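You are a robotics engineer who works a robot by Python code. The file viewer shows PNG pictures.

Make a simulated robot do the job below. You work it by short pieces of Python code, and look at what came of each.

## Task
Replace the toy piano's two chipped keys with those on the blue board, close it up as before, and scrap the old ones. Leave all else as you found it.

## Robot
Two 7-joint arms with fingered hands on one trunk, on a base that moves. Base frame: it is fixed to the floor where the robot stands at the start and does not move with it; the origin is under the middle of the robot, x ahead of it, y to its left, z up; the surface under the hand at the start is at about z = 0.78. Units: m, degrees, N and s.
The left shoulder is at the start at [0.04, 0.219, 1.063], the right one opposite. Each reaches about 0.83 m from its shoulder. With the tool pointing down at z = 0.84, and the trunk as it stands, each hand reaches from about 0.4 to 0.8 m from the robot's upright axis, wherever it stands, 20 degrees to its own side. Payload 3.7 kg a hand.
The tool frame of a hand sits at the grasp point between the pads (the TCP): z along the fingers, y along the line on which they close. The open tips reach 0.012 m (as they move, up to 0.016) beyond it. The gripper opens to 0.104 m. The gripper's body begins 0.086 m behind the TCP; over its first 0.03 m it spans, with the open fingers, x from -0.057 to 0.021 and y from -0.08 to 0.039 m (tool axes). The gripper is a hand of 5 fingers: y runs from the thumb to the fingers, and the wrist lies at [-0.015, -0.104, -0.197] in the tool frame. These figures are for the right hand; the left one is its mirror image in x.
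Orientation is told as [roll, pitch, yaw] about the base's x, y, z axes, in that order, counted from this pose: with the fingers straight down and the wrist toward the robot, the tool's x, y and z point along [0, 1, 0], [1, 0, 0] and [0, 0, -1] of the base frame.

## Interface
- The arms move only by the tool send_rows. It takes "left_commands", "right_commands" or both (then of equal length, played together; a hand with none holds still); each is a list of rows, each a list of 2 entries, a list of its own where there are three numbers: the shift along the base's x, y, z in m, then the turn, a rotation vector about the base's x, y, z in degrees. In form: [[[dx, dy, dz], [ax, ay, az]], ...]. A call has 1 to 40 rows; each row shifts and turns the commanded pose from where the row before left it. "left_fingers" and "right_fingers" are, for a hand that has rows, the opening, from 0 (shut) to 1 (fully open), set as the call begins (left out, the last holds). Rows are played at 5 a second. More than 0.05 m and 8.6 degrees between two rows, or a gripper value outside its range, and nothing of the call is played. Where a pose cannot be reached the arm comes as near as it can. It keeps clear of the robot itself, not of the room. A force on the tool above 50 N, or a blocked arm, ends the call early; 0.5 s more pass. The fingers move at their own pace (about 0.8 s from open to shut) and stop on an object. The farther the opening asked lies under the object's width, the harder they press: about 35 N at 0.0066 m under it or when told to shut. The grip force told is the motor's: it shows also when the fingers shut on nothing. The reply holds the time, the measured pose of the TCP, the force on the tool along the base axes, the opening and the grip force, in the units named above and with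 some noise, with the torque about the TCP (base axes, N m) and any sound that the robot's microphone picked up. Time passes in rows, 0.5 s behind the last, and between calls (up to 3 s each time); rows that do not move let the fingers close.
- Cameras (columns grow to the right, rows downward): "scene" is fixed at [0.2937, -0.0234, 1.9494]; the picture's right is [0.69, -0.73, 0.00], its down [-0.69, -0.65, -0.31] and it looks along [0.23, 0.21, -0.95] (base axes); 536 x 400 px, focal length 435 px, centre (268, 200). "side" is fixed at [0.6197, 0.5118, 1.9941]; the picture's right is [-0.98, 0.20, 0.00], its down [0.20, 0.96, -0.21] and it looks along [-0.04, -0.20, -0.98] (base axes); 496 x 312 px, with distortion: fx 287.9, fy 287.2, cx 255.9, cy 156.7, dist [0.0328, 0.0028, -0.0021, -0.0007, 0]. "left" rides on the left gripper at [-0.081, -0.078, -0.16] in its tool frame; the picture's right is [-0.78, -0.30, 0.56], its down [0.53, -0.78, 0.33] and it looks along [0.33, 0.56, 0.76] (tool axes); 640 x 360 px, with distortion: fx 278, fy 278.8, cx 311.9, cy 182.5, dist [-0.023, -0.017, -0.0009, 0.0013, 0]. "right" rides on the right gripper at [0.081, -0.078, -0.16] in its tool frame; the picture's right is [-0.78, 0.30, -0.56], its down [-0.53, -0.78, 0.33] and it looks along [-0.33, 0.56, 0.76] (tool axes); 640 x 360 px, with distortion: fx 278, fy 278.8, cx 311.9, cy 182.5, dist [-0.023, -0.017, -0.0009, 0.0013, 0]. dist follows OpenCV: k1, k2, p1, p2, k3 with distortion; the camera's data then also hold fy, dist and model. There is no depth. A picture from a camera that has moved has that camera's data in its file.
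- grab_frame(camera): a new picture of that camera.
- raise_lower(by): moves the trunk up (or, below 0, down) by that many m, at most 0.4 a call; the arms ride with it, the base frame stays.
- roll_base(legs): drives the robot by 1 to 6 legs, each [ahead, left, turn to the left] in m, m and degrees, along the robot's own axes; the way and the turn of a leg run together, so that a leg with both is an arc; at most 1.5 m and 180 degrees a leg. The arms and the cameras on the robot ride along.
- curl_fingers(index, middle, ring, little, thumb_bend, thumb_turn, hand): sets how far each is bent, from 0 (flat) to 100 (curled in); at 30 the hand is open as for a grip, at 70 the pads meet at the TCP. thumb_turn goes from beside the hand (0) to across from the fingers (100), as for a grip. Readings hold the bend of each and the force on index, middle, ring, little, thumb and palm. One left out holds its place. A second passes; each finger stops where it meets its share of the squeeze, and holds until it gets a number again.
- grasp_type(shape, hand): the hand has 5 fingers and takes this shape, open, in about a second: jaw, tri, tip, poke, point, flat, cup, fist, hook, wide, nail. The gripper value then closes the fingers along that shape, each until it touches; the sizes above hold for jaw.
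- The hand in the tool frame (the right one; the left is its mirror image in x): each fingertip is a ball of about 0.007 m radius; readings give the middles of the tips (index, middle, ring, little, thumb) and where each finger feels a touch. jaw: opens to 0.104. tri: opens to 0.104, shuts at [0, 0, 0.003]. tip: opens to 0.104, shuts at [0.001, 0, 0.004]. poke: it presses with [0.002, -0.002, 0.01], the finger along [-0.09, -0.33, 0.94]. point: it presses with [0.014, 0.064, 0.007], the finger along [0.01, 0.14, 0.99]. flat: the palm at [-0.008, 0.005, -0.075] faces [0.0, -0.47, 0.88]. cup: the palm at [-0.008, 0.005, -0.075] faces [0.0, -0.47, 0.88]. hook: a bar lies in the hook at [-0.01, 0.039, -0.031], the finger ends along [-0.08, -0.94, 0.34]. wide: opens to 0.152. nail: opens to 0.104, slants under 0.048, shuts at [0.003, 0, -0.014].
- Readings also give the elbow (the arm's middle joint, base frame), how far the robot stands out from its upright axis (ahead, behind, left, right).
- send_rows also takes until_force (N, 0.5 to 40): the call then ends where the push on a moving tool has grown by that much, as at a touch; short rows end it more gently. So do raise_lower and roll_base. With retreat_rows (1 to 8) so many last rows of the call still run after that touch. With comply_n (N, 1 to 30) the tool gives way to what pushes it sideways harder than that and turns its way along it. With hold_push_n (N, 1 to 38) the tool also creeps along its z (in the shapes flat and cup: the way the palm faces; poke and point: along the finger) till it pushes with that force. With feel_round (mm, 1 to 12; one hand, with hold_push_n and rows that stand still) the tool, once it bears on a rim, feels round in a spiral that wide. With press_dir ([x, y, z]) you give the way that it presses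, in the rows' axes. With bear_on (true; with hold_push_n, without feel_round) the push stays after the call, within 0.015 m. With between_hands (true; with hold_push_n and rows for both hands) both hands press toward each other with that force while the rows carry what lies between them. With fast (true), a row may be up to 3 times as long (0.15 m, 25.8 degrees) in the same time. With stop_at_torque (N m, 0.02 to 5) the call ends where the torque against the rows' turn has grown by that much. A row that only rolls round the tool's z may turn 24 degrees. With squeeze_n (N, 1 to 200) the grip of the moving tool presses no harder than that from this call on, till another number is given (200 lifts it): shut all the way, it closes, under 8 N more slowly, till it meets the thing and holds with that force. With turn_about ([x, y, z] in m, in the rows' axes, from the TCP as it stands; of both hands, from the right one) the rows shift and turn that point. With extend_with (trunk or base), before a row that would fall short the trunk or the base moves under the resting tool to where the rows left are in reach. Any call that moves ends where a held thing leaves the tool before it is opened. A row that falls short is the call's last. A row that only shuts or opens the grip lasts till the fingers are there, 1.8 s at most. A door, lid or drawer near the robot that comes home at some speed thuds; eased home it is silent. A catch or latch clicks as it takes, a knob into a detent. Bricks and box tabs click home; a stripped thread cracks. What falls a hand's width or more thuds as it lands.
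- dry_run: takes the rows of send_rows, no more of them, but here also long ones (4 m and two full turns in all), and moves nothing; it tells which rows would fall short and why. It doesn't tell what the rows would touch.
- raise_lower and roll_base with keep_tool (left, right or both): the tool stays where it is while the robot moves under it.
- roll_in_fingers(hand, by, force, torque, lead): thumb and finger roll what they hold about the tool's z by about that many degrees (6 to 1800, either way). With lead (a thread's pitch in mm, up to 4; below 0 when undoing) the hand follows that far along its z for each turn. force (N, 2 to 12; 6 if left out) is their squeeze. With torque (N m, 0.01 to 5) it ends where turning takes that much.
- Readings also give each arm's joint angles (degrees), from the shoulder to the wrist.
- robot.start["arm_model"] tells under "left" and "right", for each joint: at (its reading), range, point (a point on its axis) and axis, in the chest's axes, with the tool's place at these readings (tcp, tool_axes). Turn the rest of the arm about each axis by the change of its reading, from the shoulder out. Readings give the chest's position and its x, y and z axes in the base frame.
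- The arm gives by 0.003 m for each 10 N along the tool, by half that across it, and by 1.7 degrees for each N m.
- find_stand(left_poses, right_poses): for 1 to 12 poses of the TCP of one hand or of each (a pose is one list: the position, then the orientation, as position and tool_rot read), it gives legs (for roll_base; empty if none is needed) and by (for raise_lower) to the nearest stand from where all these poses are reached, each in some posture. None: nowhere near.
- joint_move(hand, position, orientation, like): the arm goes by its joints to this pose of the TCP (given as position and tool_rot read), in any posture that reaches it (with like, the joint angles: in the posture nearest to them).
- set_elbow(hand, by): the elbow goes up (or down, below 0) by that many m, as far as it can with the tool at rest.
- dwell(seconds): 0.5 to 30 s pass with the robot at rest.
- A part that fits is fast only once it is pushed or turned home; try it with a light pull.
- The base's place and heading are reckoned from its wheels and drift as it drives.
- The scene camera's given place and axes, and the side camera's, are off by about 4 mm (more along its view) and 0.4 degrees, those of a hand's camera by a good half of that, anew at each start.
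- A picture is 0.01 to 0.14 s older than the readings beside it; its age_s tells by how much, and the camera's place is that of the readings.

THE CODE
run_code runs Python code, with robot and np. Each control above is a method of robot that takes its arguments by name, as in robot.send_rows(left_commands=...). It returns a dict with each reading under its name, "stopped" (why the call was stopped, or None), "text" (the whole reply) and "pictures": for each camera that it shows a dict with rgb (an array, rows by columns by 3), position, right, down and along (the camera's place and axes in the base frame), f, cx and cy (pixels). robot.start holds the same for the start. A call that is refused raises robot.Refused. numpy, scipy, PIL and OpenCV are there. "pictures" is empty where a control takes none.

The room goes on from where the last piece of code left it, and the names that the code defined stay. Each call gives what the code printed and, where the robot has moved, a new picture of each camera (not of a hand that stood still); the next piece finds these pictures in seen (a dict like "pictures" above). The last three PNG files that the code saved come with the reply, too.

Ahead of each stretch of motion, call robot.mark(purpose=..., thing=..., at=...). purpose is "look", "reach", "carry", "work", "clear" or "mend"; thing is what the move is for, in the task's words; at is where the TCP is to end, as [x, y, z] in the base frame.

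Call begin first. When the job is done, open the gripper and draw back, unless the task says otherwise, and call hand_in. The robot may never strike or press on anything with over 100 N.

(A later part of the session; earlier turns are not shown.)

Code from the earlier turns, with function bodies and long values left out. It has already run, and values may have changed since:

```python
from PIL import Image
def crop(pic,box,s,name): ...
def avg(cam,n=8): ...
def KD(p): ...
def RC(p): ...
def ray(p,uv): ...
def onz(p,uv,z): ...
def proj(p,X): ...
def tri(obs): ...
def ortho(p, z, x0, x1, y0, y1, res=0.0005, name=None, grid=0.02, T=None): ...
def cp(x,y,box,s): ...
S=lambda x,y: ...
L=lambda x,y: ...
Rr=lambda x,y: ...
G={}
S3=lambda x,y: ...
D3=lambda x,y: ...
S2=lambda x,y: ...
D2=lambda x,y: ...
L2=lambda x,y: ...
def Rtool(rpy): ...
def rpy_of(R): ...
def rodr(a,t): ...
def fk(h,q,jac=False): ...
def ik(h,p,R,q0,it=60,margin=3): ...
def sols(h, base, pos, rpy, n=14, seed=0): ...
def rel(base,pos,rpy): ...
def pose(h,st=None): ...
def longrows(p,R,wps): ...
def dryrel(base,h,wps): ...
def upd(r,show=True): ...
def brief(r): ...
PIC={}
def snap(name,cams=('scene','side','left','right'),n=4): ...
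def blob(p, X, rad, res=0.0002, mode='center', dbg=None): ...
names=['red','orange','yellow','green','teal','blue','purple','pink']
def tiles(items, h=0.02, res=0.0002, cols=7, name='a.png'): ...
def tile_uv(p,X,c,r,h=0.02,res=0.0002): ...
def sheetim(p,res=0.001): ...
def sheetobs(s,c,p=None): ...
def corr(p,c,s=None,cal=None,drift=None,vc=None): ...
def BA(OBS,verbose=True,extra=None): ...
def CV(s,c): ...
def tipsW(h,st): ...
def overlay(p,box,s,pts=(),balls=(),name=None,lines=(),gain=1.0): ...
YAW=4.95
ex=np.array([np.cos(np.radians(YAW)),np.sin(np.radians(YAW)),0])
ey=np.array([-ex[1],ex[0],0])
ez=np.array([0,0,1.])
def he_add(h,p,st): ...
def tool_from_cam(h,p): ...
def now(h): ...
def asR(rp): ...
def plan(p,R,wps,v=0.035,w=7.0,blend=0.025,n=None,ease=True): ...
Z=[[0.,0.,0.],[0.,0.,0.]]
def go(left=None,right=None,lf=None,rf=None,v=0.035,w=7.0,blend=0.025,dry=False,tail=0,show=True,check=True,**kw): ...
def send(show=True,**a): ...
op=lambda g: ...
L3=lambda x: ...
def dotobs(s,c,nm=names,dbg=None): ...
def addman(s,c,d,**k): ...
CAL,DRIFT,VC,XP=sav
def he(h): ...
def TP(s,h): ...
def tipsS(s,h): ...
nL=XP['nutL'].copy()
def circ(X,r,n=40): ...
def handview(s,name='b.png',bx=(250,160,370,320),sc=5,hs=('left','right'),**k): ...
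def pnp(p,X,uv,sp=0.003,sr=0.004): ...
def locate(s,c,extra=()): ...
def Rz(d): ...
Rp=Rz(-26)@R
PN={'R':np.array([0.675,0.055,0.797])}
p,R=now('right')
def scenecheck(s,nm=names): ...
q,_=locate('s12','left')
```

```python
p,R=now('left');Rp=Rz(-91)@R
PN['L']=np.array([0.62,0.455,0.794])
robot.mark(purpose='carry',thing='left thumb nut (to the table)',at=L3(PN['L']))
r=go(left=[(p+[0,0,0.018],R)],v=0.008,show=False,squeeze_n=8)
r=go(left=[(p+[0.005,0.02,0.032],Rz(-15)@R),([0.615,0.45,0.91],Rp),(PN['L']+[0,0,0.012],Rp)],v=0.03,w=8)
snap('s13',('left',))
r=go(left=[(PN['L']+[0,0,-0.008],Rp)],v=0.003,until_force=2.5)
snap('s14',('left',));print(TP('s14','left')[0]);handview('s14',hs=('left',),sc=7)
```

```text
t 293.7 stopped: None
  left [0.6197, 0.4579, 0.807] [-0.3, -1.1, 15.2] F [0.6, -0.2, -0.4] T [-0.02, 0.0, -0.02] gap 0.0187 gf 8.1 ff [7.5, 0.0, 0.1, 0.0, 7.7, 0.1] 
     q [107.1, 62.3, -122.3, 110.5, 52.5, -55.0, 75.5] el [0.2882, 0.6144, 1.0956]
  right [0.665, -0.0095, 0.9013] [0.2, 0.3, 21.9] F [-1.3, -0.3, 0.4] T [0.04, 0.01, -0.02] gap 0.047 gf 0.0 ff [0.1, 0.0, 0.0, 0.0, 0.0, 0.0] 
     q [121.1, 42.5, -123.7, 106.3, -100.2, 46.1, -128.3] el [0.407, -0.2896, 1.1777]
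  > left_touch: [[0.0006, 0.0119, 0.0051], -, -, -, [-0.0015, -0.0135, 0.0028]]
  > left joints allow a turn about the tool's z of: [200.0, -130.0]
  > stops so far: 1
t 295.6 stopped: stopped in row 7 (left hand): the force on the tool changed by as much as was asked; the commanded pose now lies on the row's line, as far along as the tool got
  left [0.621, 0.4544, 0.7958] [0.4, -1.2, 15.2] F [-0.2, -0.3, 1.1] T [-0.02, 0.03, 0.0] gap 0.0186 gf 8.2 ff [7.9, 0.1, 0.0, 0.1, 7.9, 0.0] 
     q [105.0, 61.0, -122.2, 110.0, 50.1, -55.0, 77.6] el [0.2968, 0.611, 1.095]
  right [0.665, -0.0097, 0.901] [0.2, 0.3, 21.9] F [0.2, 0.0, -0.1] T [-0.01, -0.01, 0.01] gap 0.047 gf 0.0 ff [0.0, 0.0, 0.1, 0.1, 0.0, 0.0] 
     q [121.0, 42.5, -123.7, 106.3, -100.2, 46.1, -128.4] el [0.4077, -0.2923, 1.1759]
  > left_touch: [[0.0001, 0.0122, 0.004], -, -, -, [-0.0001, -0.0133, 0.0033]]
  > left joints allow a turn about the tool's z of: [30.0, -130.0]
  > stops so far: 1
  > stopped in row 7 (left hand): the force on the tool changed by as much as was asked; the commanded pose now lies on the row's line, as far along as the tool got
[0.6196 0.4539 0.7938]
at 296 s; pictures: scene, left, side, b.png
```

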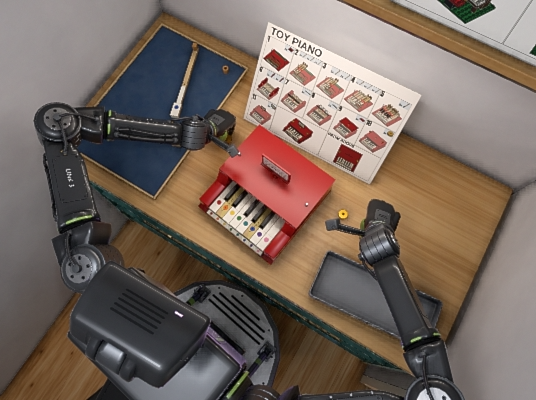

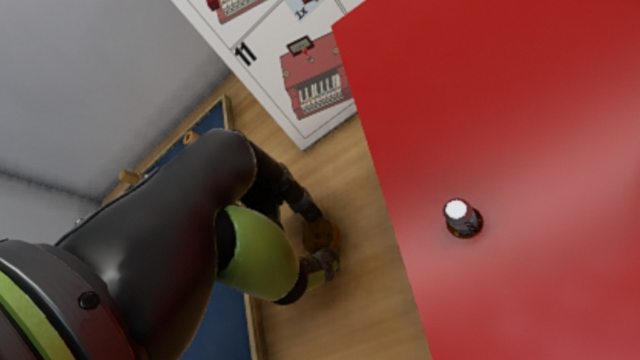

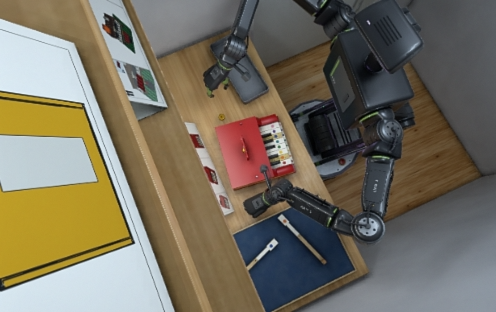

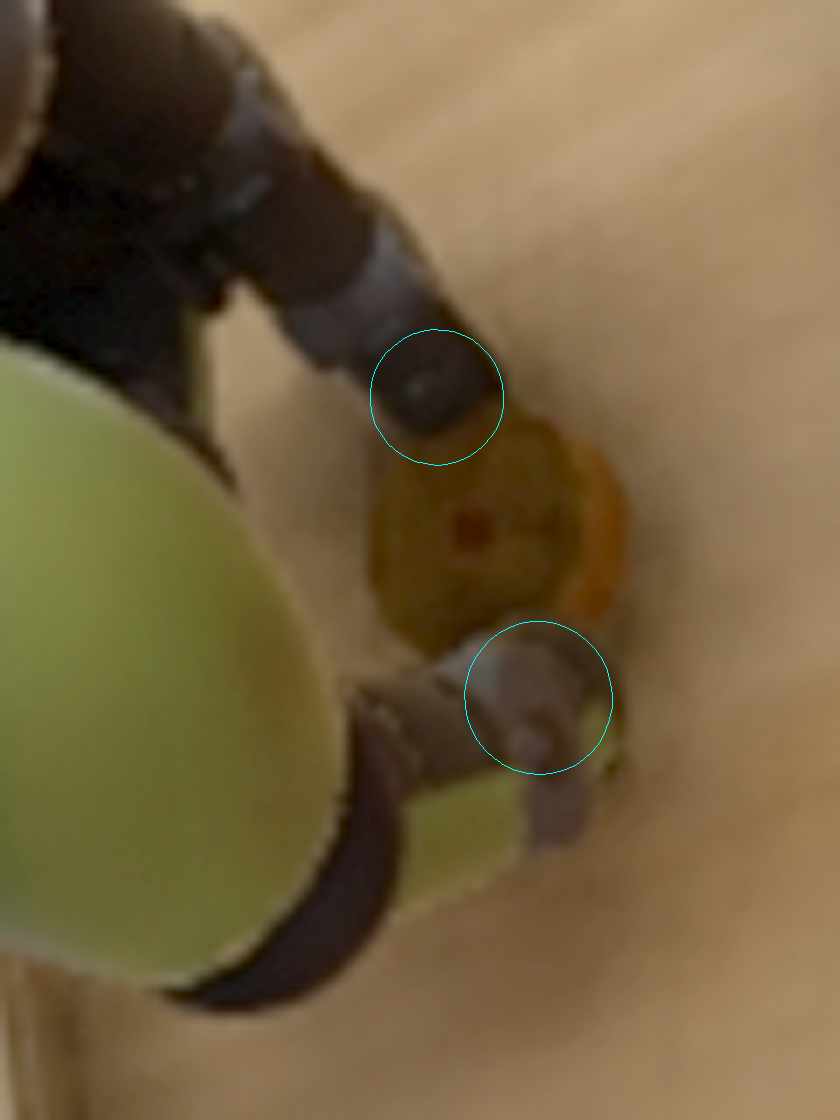

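```python
a3=lambda x,y:(CV('s3','left'),cp(x,y,(340,0),5)); b3=lambda x,y:(CV('s3','right'),cp(x-700,y,(145,0),5))
a2=lambda x,y:(CV('s2','left'),cp(x,y,(380,50),6)); b2=lambda x,y:(CV('s2','right'),cp(x,y,(40,80),6))
PO=(XP['nutL']+XP['nutR'])/2;PO[2]=0
def pf(X): return np.array([(X-PO)@ex,(X-PO)@ey,X[2]])
def wf(u,v,z): return PO+u*ex+v*ey+z*ez
FF={'topFL':[a3(50,655),b3(870,108),a2(415,598),b2(618,215)],'topFR':[a3(518,82),b3(1335,680),a2(1030,135),b2(1120,522)],
'topBL':[a3(35,635),b3(888,88),a2(400,570),b2(637,183)],'topBR':[a3(500,62),b3(1355,660),a2(1008,115),b2(1125,497)],
'papTL':[a3(88,636),b3(888,155),a2(462,577),b2(643,240)],'papBL':[a3(207,773),b3(826,368),a2(503,700),b2(613,362)],'papTR':[a3(503,137),b3(1290,655),a2(995,184),b2(1088,517)],'papBR':[a3(562,357),b3(1175,788),a2(978,357),b2(1015,603)],
'blue':[a3(344,503),b3(1034,514),a2(727,484),b2(843,442)],'ledgeR':[a3(625,355),b3(1155,835),a2(1040,373),b2(1018,638)],'ledgeL':[a3(228,830),b3(765,373),a2(503,758),b2(566,380)]}
for k,o in FF.items():
    X,e=tri(o);G['st_'+k]=X;print(k,pf(X),np.abs(e).max().round(1))
sock=wf(0.0195,0,0.8754)
ims=[overlay(CV('s4','left'),(380,60,450,130),10,gain=1.6,lines=[circ(sock,0.007),circ(sock+[0,0,0.012],0.007)]),overlay(CV('s4','right'),(178,60,248,130),10,gain=1.6,lines=[circ(sock,0.007),circ(sock+[0,0,0.012],0.007)])]
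Image.fromarray(np.hstack(ims)).save('a.png')
ims=[overlay(CV('s14','left'),(160,105,230,175),10,gain=1.4),overlay(CV('s0','scene'),(208,52,243,87),20)]
Image.fromarray(np.hstack(ims)).save('b.png')
crop(PIC['s14']['left'],(220,0,380,130),8,'c.png')
```

```text
topFL [0.0134 0.0443 0.9512] 1.0
topFR [ 0.014  -0.0455  0.9505] 0.8
topBL [0.0158 0.044  0.9544] 1.5
topBR [ 0.0163 -0.0449  0.9534] 1.1
papTL [0.0123 0.039  0.9496] 0.5
papBL [0.0121 0.0394 0.907 ] 0.7
papTR [ 0.0126 -0.0396  0.9482] 0.9
papBR [ 0.0124 -0.0399  0.9056] 0.8
blue [0.0125 0.0004 0.924 ] 0.5
ledgeR [ 0.0056 -0.0439  0.9042] 0.7
ledgeL [0.0063 0.0443 0.9022] 0.6
at 296 s; pictures: a.png, b.png, c.png
```

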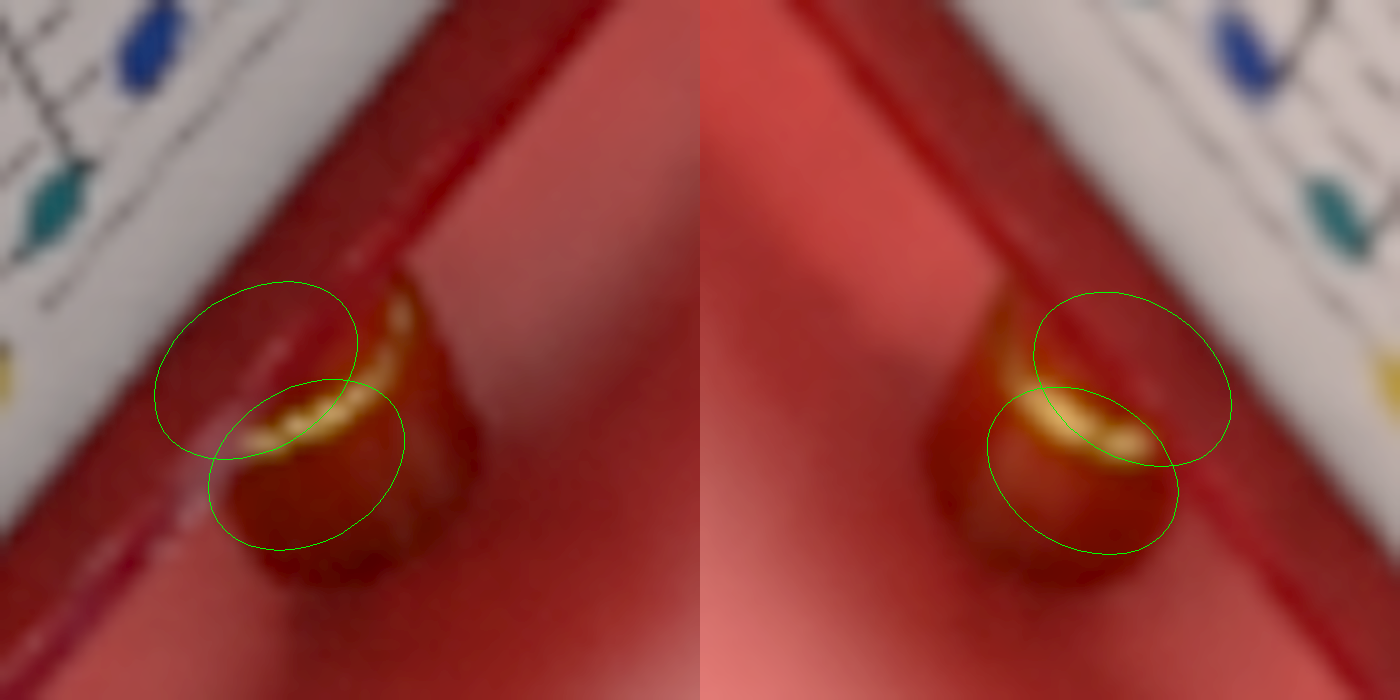

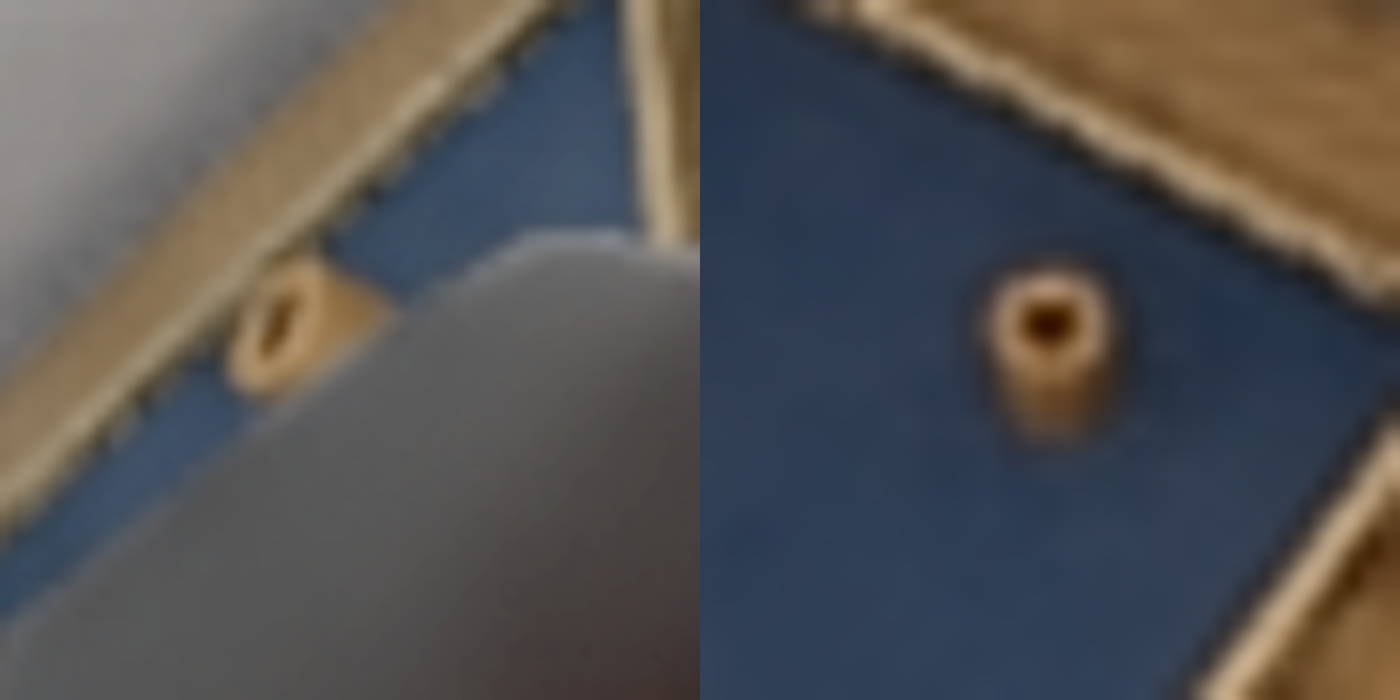

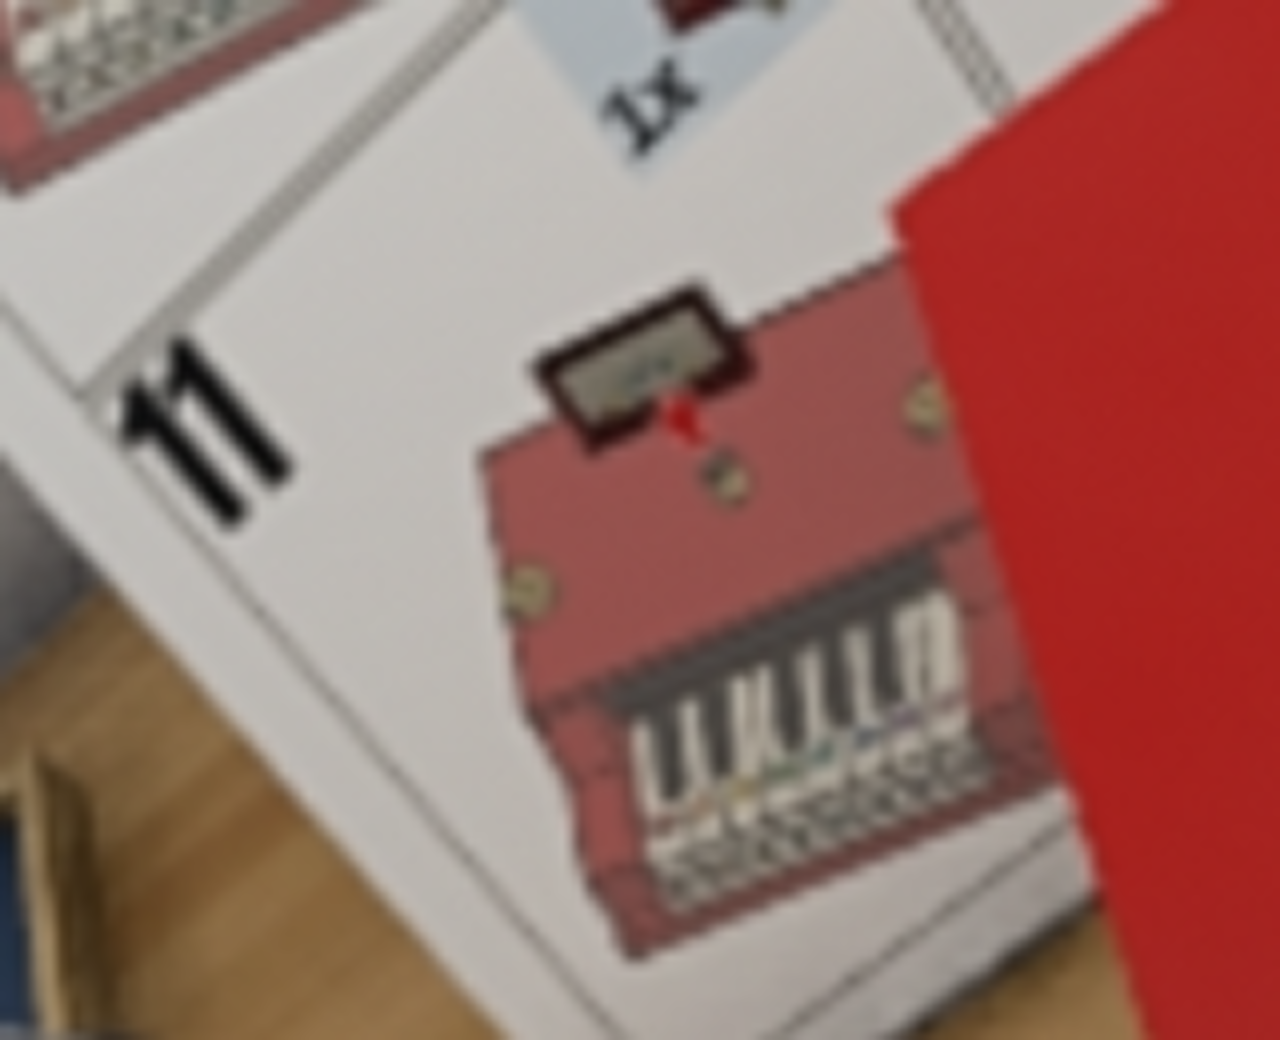

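```python
Hd,e=tri([(CV('s14','left'),cp(278,325,(160,105),10)),(CV('s0','scene'),cp(350,322,(208,52),20))]);print('holder',Hd,e)
sock=wf(0.016,0,0.8754)
ln=[circ(sock,0.008),circ(sock+[0,0,0.016],0.008)]
ims=[overlay(CV('s4','left'),(380,60,450,130),10,gain=1.6,lines=ln),overlay(CV('s4','right'),(178,60,248,130),10,gain=1.6,lines=ln)]
ims2=[overlay(CV('s7','right'),(220,65,290,135),10,gain=1.6,lines=ln),overlay(CV('s0','side'),(226,132,261,167),20,gain=1.2,lines=ln)]
Image.fromarray(np.vstack([np.hstack(ims),np.hstack(ims2)])).save('a.png')
p,R=now('left');gs=wf(0.0145,0,0.938)
for yw in (10,25,35):
    wps=[(p+[0,0,0.1],R),(gs+[0,0.03,0.05],[0,0,YAW]),(gs,[0,0,YAW]),(gs+[0,0,0.04],[0,0,YAW]),(Hd+[0,0,0.09],[0,0,yw]),(Hd+[0,0,0.045],[0,0,yw])]
    print(yw,robot.dry_run(left_commands=longrows(p,R,wps))['text'])
```

```text
holder [0.7776 0.6203 0.8047] [-0.0166  0.0292  0.0844 -0.0082]
10 every row is in reach
left fingertips at the last pose, as now bent (base frame): [[0.795, 0.623, 0.847], [0.776, 0.628, 0.91], [0.77, 0.644, 0.917], [0.767, 0.656, 0.922], [0.762, 0.617, 0.848]]
25 every row is in reach
left fingertips at the last pose, as now bent (base frame): [[0.794, 0.627, 0.847], [0.774, 0.627, 0.91], [0.764, 0.641, 0.917], [0.758, 0.651, 0.922], [0.763, 0.612, 0.848]]
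35 every row is in reach
left fingertips at the last pose, as now bent (base frame): [[0.792, 0.629, 0.847], [0.773, 0.626, 0.91], [0.761, 0.638, 0.917], [0.753, 0.647, 0.922], [0.765, 0.61, 0.848]]
at 296 s; pictures: scene, side, a.png
```

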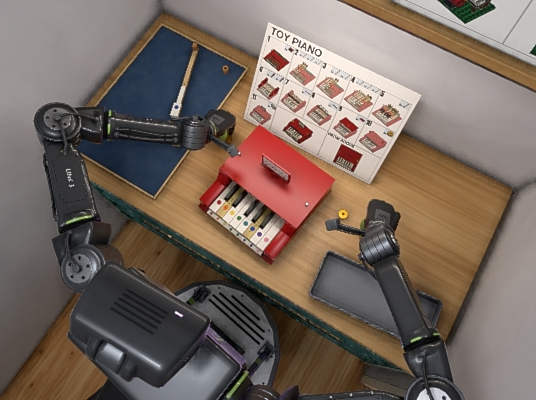

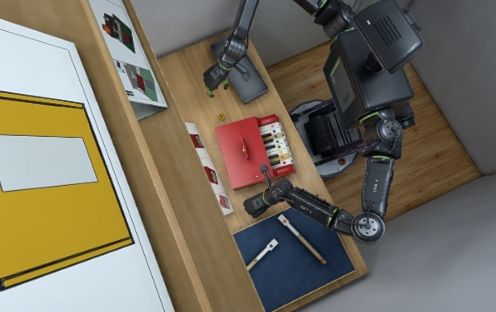

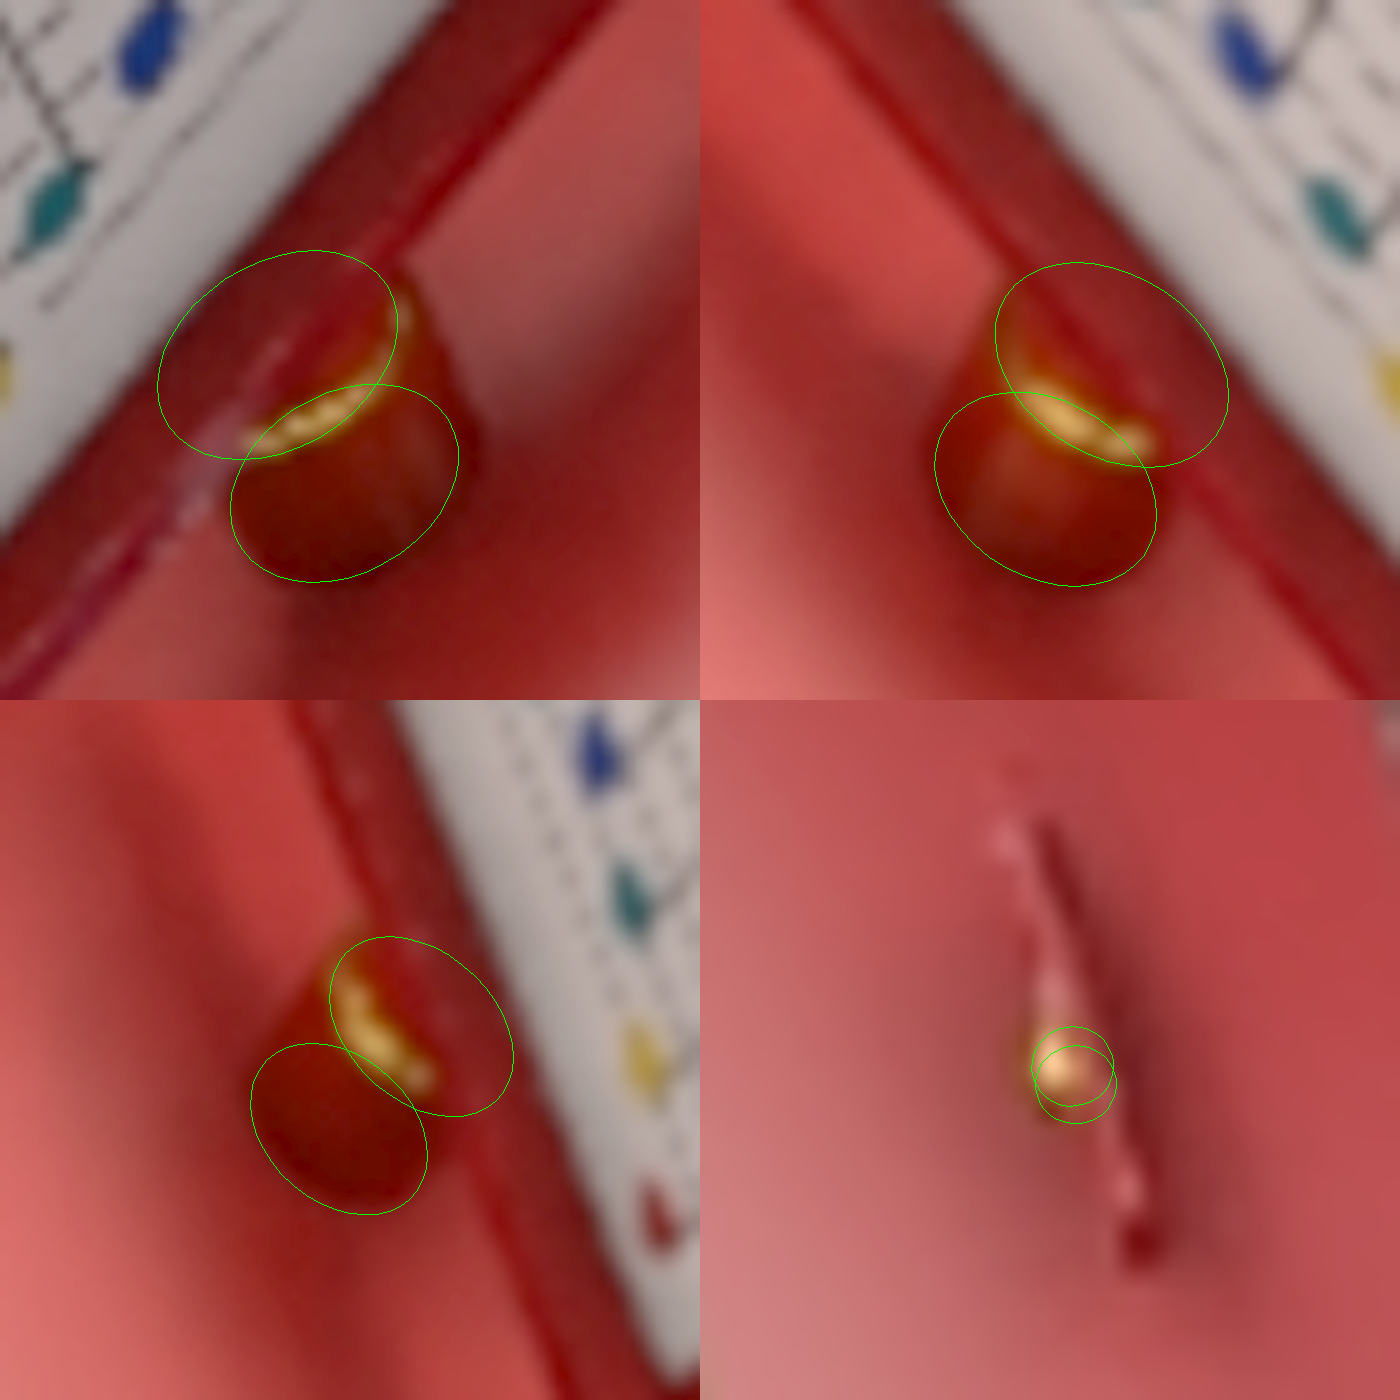

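```python
PN['L_tool']=now('left');p,R=now('left')
robot.mark(purpose='clear',thing='left thumb nut',at=L3(p+[0,0,0.1]))
send(left_commands=[Z,Z],left_fingers=op(0.046),show=False)
robot.mark(purpose='reach',thing='music stand',at=L3(gs))
r=go(left=[(p+[0,0,0.06],R),([0.615,0.43,0.95],[0,0,10]),(gs+[0,0.03,0.05],[0,0,YAW]),(gs+[0,0,0.042],[0,0,YAW])],blend=0.04,show=False)
r=upd(robot.grasp_type(shape='tri',hand='left'));print(r['left_fingertips'])
snap('s15',('left','scene'));print(TP('s15','left')[0],gs);q,dt=locate('s15','left')
```

```text
t 302.3 stopped: None
  left [0.609, 0.2479, 0.9802] [0.0, 0.1, 5.5] F [-0.1, 0.2, 0.5] T [0.0, 0.01, 0.0] gap 0.1004 gf 0.0 ff [0.1, 0.0, 0.0, 0.1, 0.1, 0.0] 
     q [123.2, 35.2, -107.2, 110.8, 79.7, -74.0, 78.9] el [0.3681, 0.5116, 1.2031]
  right [0.6647, -0.0095, 0.9004] [0.3, 0.3, 21.9] F [-0.8, 0.7, 0.9] T [-0.01, 0.02, -0.03] gap 0.047 gf 0.1 ff [0.0, 0.0, 0.1, 0.0, 0.0, 0.1] 
     q [121.1, 42.5, -123.7, 106.3, -100.2, 46.1, -128.3] el [0.4057, -0.2922, 1.1777]
  > stops so far: 1
[[-0.0083, 0.0595, 0.0035], [0.0085, 0.053, 0.0034], [0.0251, -0.0074, -0.0561], [0.0354, -0.0076, -0.0626], [0.0002, -0.0595, 0.0011]]
[0.6076 0.2477 0.9798] [0.607  0.2477 0.938 ]
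locate s15 left 6 [-0.   0.8 -0.8] [0.02 0.01 0.06] rms 0.14
at 302 s; pictures: scene, left, side
```

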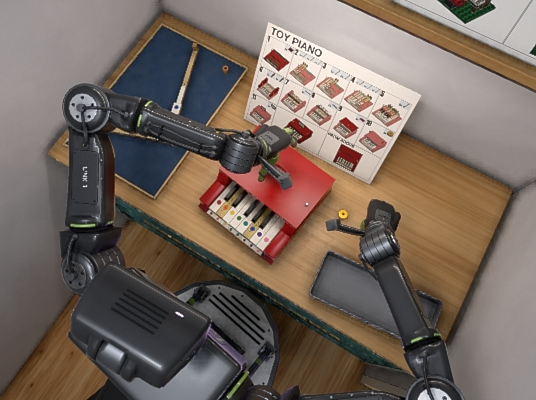

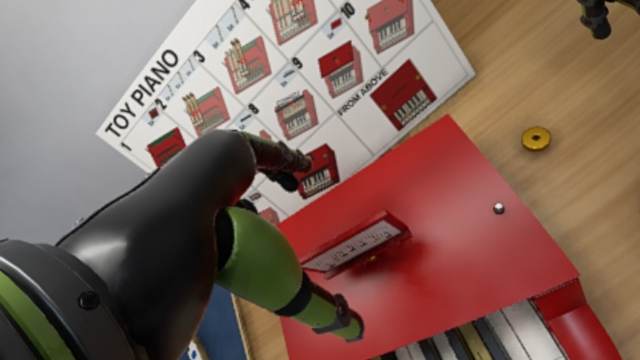

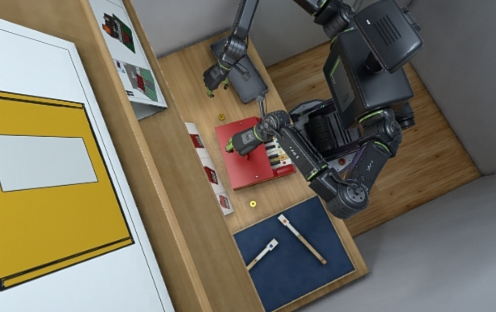

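```python
r=go(left=[(gs+[0,-0.0005,0.001],[0,0,YAW])],lf=op(0.022),v=0.014,squeeze_n=10);print(r['left_fingertips'],now('left')[0])
r=send(left_commands=[Z],left_fingers=0.0,squeeze_n=10);print(r['left_fingertips'])
snap('s16',('left',));print(TP('s16','left')[0]);q,dt=locate('s16','left')
overlay(q,(220,140,440,340),5,gain=1.5,name='a.png',balls=[(X+dt,0.007) for X in tipsS('s16','left')[[0,1,4]]],pts=[G[k] for k in G if k.startswith('st_')]);
```

```text
t 303.8 stopped: None
  left [0.608, 0.2461, 0.941] [0.0, 0.0, 4.9] F [-0.5, 0.0, -1.3] T [-0.01, 0.0, 0.0] gap 0.0242 gf 1.7 ff [0.0, 0.0, 0.0, 0.0, 0.1, 0.1] 
     q [119.8, 35.1, -110.3, 113.4, 74.1, -71.0, 83.0] el [0.3752, 0.5139, 1.1865]
  right [0.6647, -0.0094, 0.9005] [0.3, 0.3, 21.9] F [-0.5, -0.6, -0.3] T [-0.03, 0.05, 0.0] gap 0.047 gf 0.0 ff [0.0, 0.1, 0.0, 0.0, 0.1, 0.0] 
     q [121.1, 42.5, -123.7, 106.4, -100.1, 46.1, -128.4] el [0.4061, -0.2937, 1.1792]
  > left joints allow a turn about the tool's z of: [210.0, -130.0]
  > stops so far: 1
[[-0.0089, 0.0181, 0.0041], [0.0092, 0.0174, 0.0039], [0.0251, -0.0074, -0.0561], [0.0354, -0.0076, -0.0626], [0.0001, -0.021, 0.0032]] [0.6065 0.2463 0.9396]
t 305.1 stopped: None
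  left [0.608, 0.2461, 0.9412] [0.0, 0.0, 4.9] F [0.9, -1.0, 0.0] T [-0.01, 0.0, 0.0] gap 0.0002 gf 10.0 ff [3.9, 3.3, 0.0, 0.0, 6.3, 0.1] 
     q [119.9, 35.1, -110.2, 113.4, 74.2, -71.0, 83.0] el [0.3752, 0.5139, 1.1865]
  right [0.6647, -0.0094, 0.9004] [0.3, 0.3, 21.9] F [-0.2, -0.2, -0.4] T [0.03, -0.02, 0.02] gap 0.047 gf 0.0 ff [0.1, 0.1, 0.0, 0.1, 0.0, 0.0] 
     q [121.1, 42.6, -123.7, 106.4, -100.1, 46.1, -128.3] el [0.4061, -0.2937, 1.1792]
  > left_mean force: [0.64, 0.0, 0.27]
  > left_touch: [[-0.0086, 0.0031, 0.0038], [0.009, 0.0028, 0.0042], -, -, [-0.0009, -0.0024, 0.0027]]
  > right_mean force: [0.06, 0.06, -0.01]
  > left joints allow a turn about the tool's z of: [210.0, -130.0]
  > stops so far: 1
[[-0.009, 0.0084, 0.0037], [0.009, 0.0082, 0.0045], [0.0249, -0.0065, -0.0571], [0.0375, -0.0073, -0.0626], [0.0, -0.0079, 0.0033]]
[0.6065 0.2463 0.9398]
locate s16 left 6 [ 0.5  0.7 -0.8] [0.04 0.02 0.01] rms 0.08
at 305 s; pictures: scene, left, side, a.png
```

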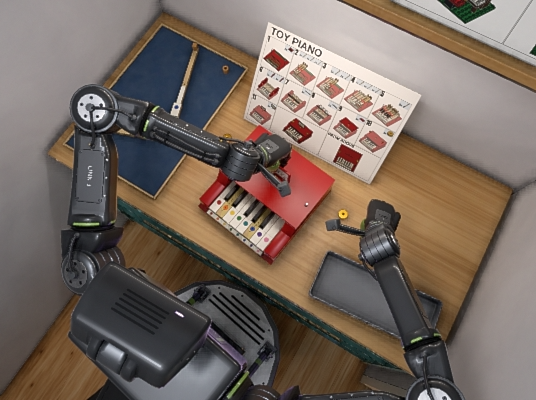

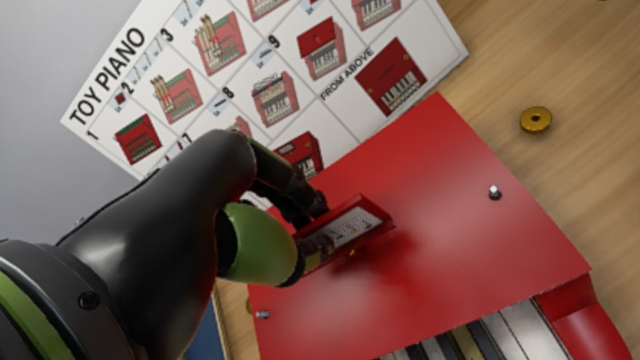

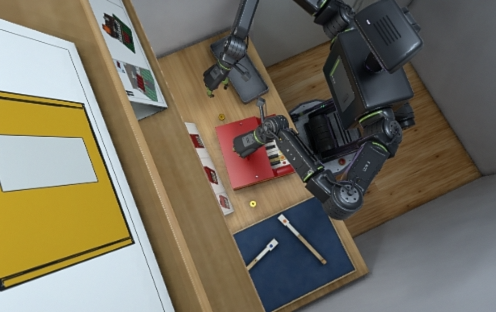

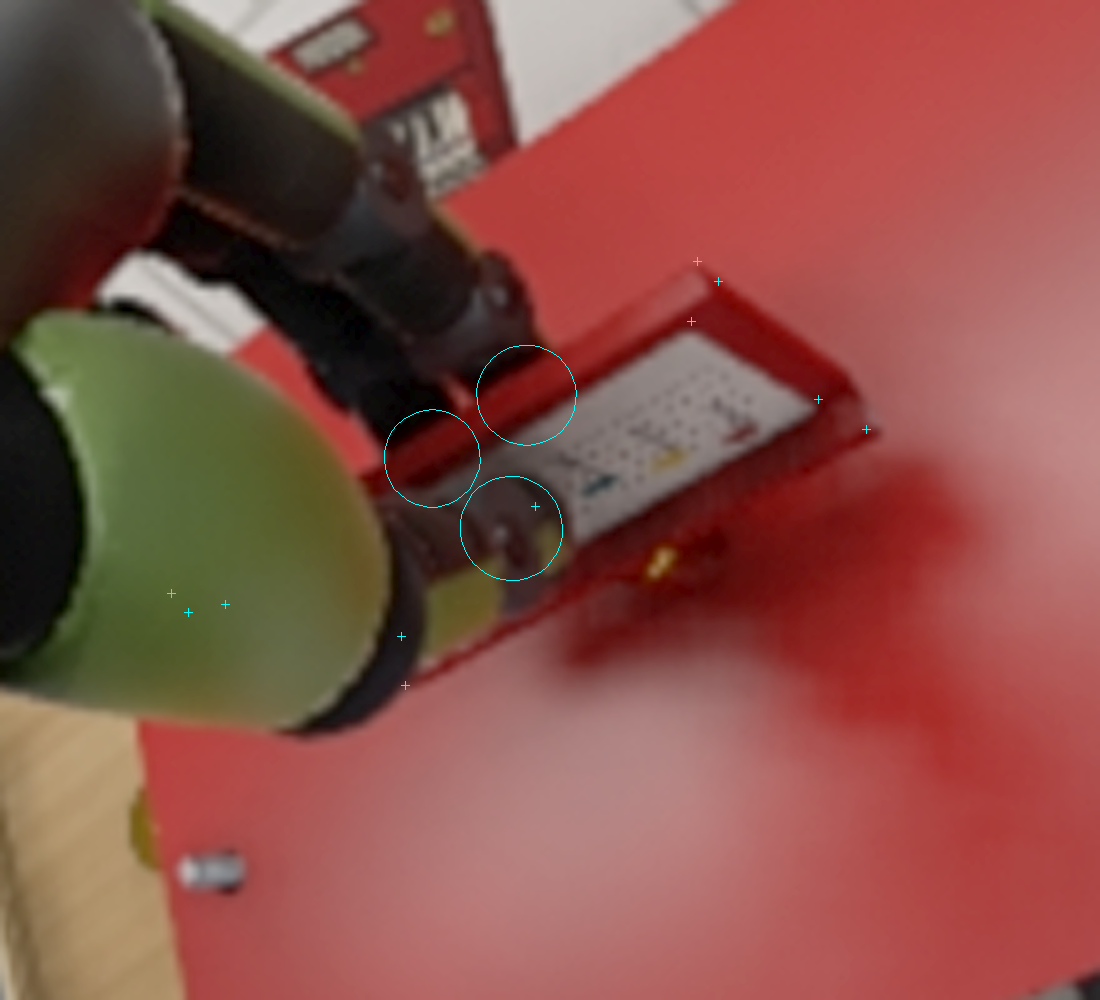

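```python
GS={'tool':now('left'),'dt':dt}
p,R=now('left')
robot.mark(purpose='carry',thing='music stand (to its holder on the blue board)',at=L3(Hd+[0,0,0.048]))
r=go(left=[(p+[0,0,0.008],R)],v=0.003,tail=2)
snap('s17',('left','right','scene'));q,dt=locate('s17','left')
overlay(q,(220,60,640,360),3,gain=1.3,name='a.png',pts=[XP[k] for k in('lidFR','lidBR','lidFL')]+[G[k]+[0,0,0.008] for k in G if k.startswith('st_')])
overlay(CV('s17','right'),(0,0,240,180),5,gain=1.3,name='b.png',pts=[XP[k] for k in('lidFR','lidBR','lidFL')]);
```

```text
t 306.7 stopped: None
  left [0.6087, 0.2471, 0.9482] [0.0, 0.0, 4.9] F [0.2, 0.7, -2.7] T [-0.01, -0.01, 0.0] gap 0.0001 gf 9.9 ff [5.0, 4.4, 0.0, 0.0, 8.9, 0.1] 
     q [120.5, 35.2, -109.6, 113.2, 75.1, -71.6, 82.3] el [0.3723, 0.5127, 1.1916]
  right [0.6648, -0.0094, 0.9004] [0.3, 0.3, 21.9] F [0.5, -0.4, 0.4] T [0.0, 0.03, 0.02] gap 0.047 gf 0.1 ff [0.0, 0.1, 0.0, 0.0, 0.0, 0.0] 
     q [121.1, 42.6, -123.7, 106.4, -100.2, 46.1, -128.3] el [0.4061, -0.2937, 1.1792]
  > left_mean force: [0.46, -0.32, -2.24]
  > left_touch: [[-0.0078, 0.0022, 0.0042], [0.0075, 0.0028, 0.0036], -, -, [-0.0001, -0.0024, 0.0027]]
  > right_mean force: [0.87, 0.24, 0.41]
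  > left joints allow a turn about the tool's z of: [210.0, -140.0]
  > stops so far: 1
locate s17 left 6 [-0.6  0.5 -0.7] [0.11 0.07 0.01] rms 0.08
at 307 s; pictures: scene, left, side, a.png, b.png
```

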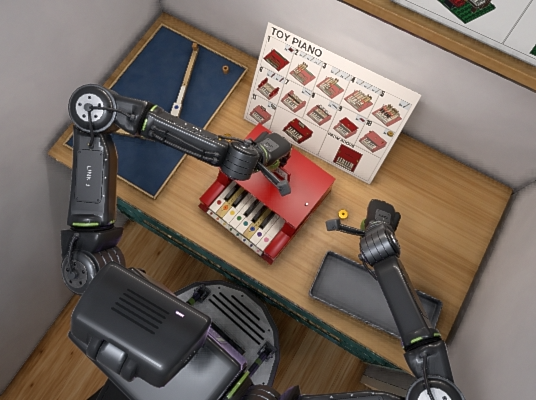

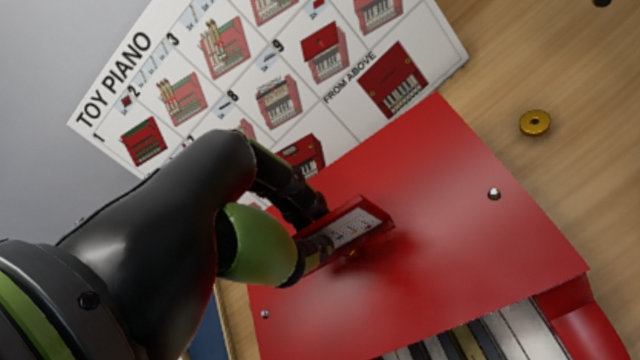

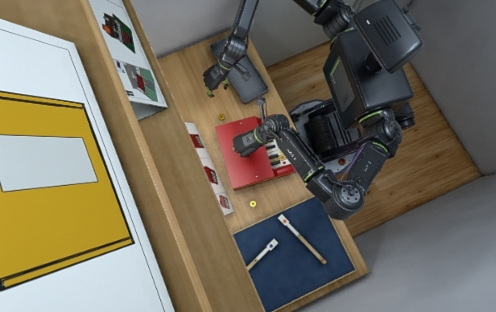

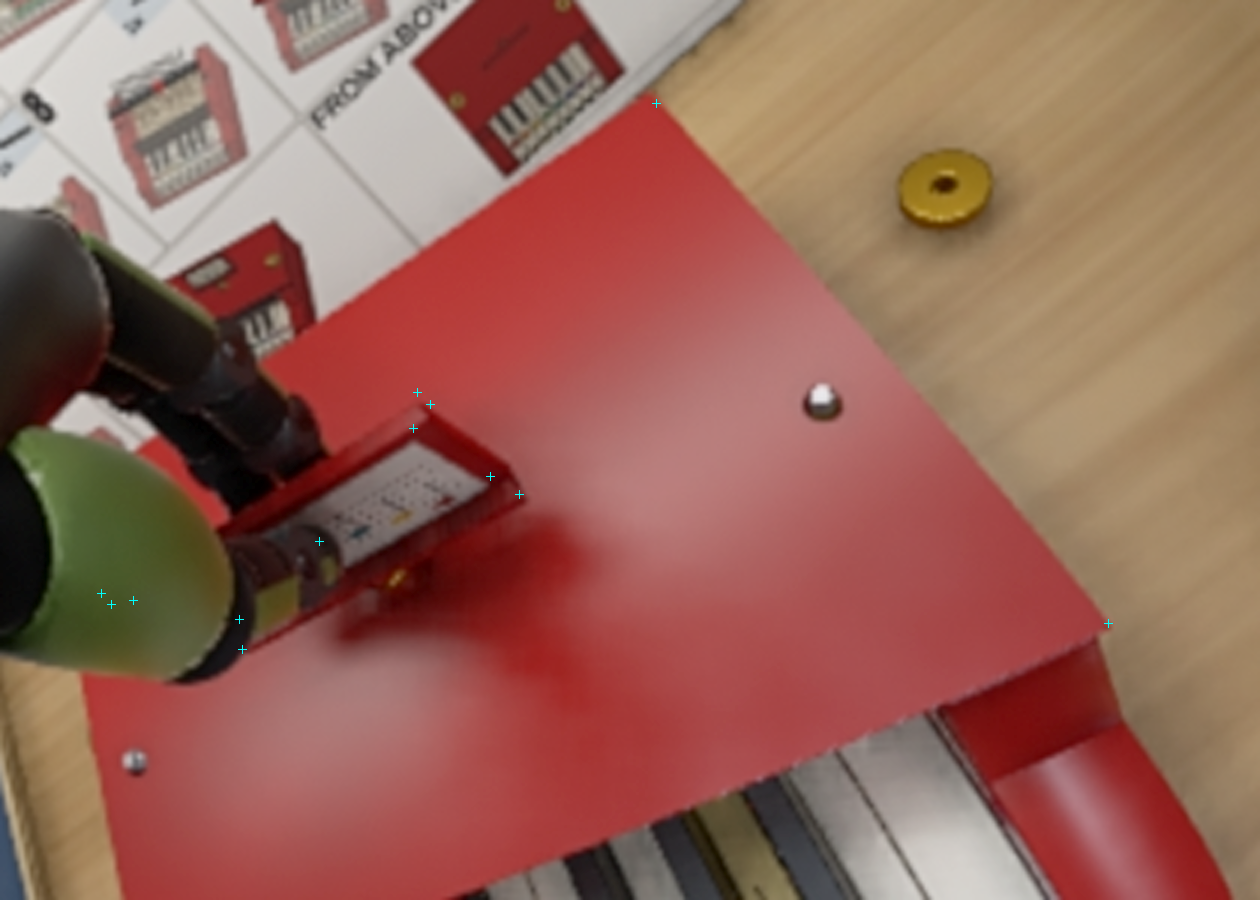

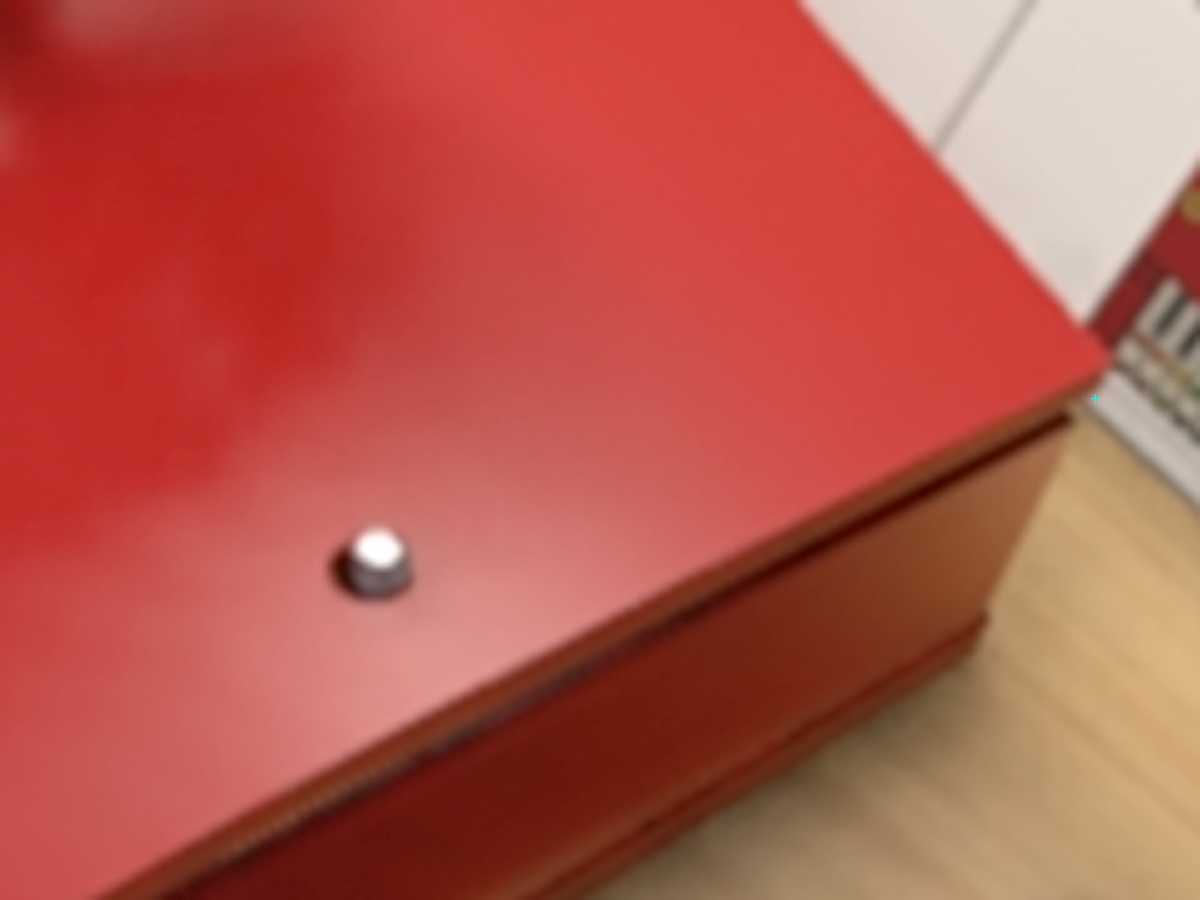

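```python
p0,R0_=GS['tool']
robot.mark(purpose='clear',thing='music stand and lid',at=[0.52,0.47,1.0])
r=go(left=[(p0+[0,0,-0.0005],R0_)],v=0.003,tail=2)
send(left_commands=[Z,Z],left_fingers=op(0.035),show=False)
snap('s18',('left','scene'));q,dt=locate('s18','left')
overlay(q,(220,60,640,360),3,gain=1.3,name='a.png',pts=[XP[k] for k in('lidFR','lidBR','lidFL')]+[G[k] for k in G if k.startswith('st_')])
p,R=now('left');pr,Rr_=now('right')
LW=[(p+[0,0,0.045],R),([0.57,0.38,1.0],[0,0,0]),([0.54,0.45,0.99],[0,0,-8])]
RW=[(pr+[0,0,0.03],Rr_),([0.645,0.04,0.99],[0,0,15]),([0.63,0.1,0.99],[0,0,10]),(gs+[0,0,0.045],[0,0,YAW])]
go(left=LW,right=RW,dry=True)
```

```text
t 308.2 stopped: None
  left [0.6076, 0.2463, 0.9422] [0.0, 0.0, 4.9] F [0.9, -0.5, -1.5] T [-0.02, -0.02, 0.04] gap 0.0 gf 9.9 ff [5.6, 5.2, 0.1, 0.0, 8.7, 0.0] 
     q [119.8, 35.1, -109.9, 113.6, 74.1, -71.4, 83.1] el [0.3749, 0.515, 1.1875]
  right [0.6648, -0.0095, 0.9003] [0.3, 0.3, 21.9] F [-0.2, 0.7, -0.5] T [0.01, 0.01, 0.0] gap 0.047 gf 0.1 ff [0.0, 0.0, 0.1, 0.1, 0.0, 0.1] 
     q [121.1, 42.6, -123.7, 106.4, -100.2, 46.2, -128.3] el [0.4029, -0.2921, 1.1764]
  > left_mean force: [1.9, -0.35, -0.5]
  > left_touch: [[-0.0074, 0.0028, 0.0043], [0.0081, 0.0031, 0.0042], -, -, [0.0002, -0.0013, 0.0027]]
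  > right_mean force: [-0.03, 0.07, 0.35]
  > left joints allow a turn about the tool's z of: [210.0, -130.0]
  > stops so far: 1
locate s18 left 6 [-1.   0.7  0. ] [0.11 0.04 0.01] rms 0.07
12 every row is in reach
left fingertips at the last pose, as now bent (base frame): [[0.563, 0.439, 0.988], [0.566, 0.456, 0.988], [0.536, 0.477, 1.048], [0.537, 0.489, 1.056], [0.514, 0.455, 0.989]]
right fingertips at the last pose, as now bent (base frame): [[0.636, 0.252, 0.979], [0.603, 0.241, 1.03], [0.601, 0.224, 1.038], [0.601, 0.213, 1.045], [0.575, 0.247, 0.98]]
at 310 s; pictures: scene, left, side, a.png
```

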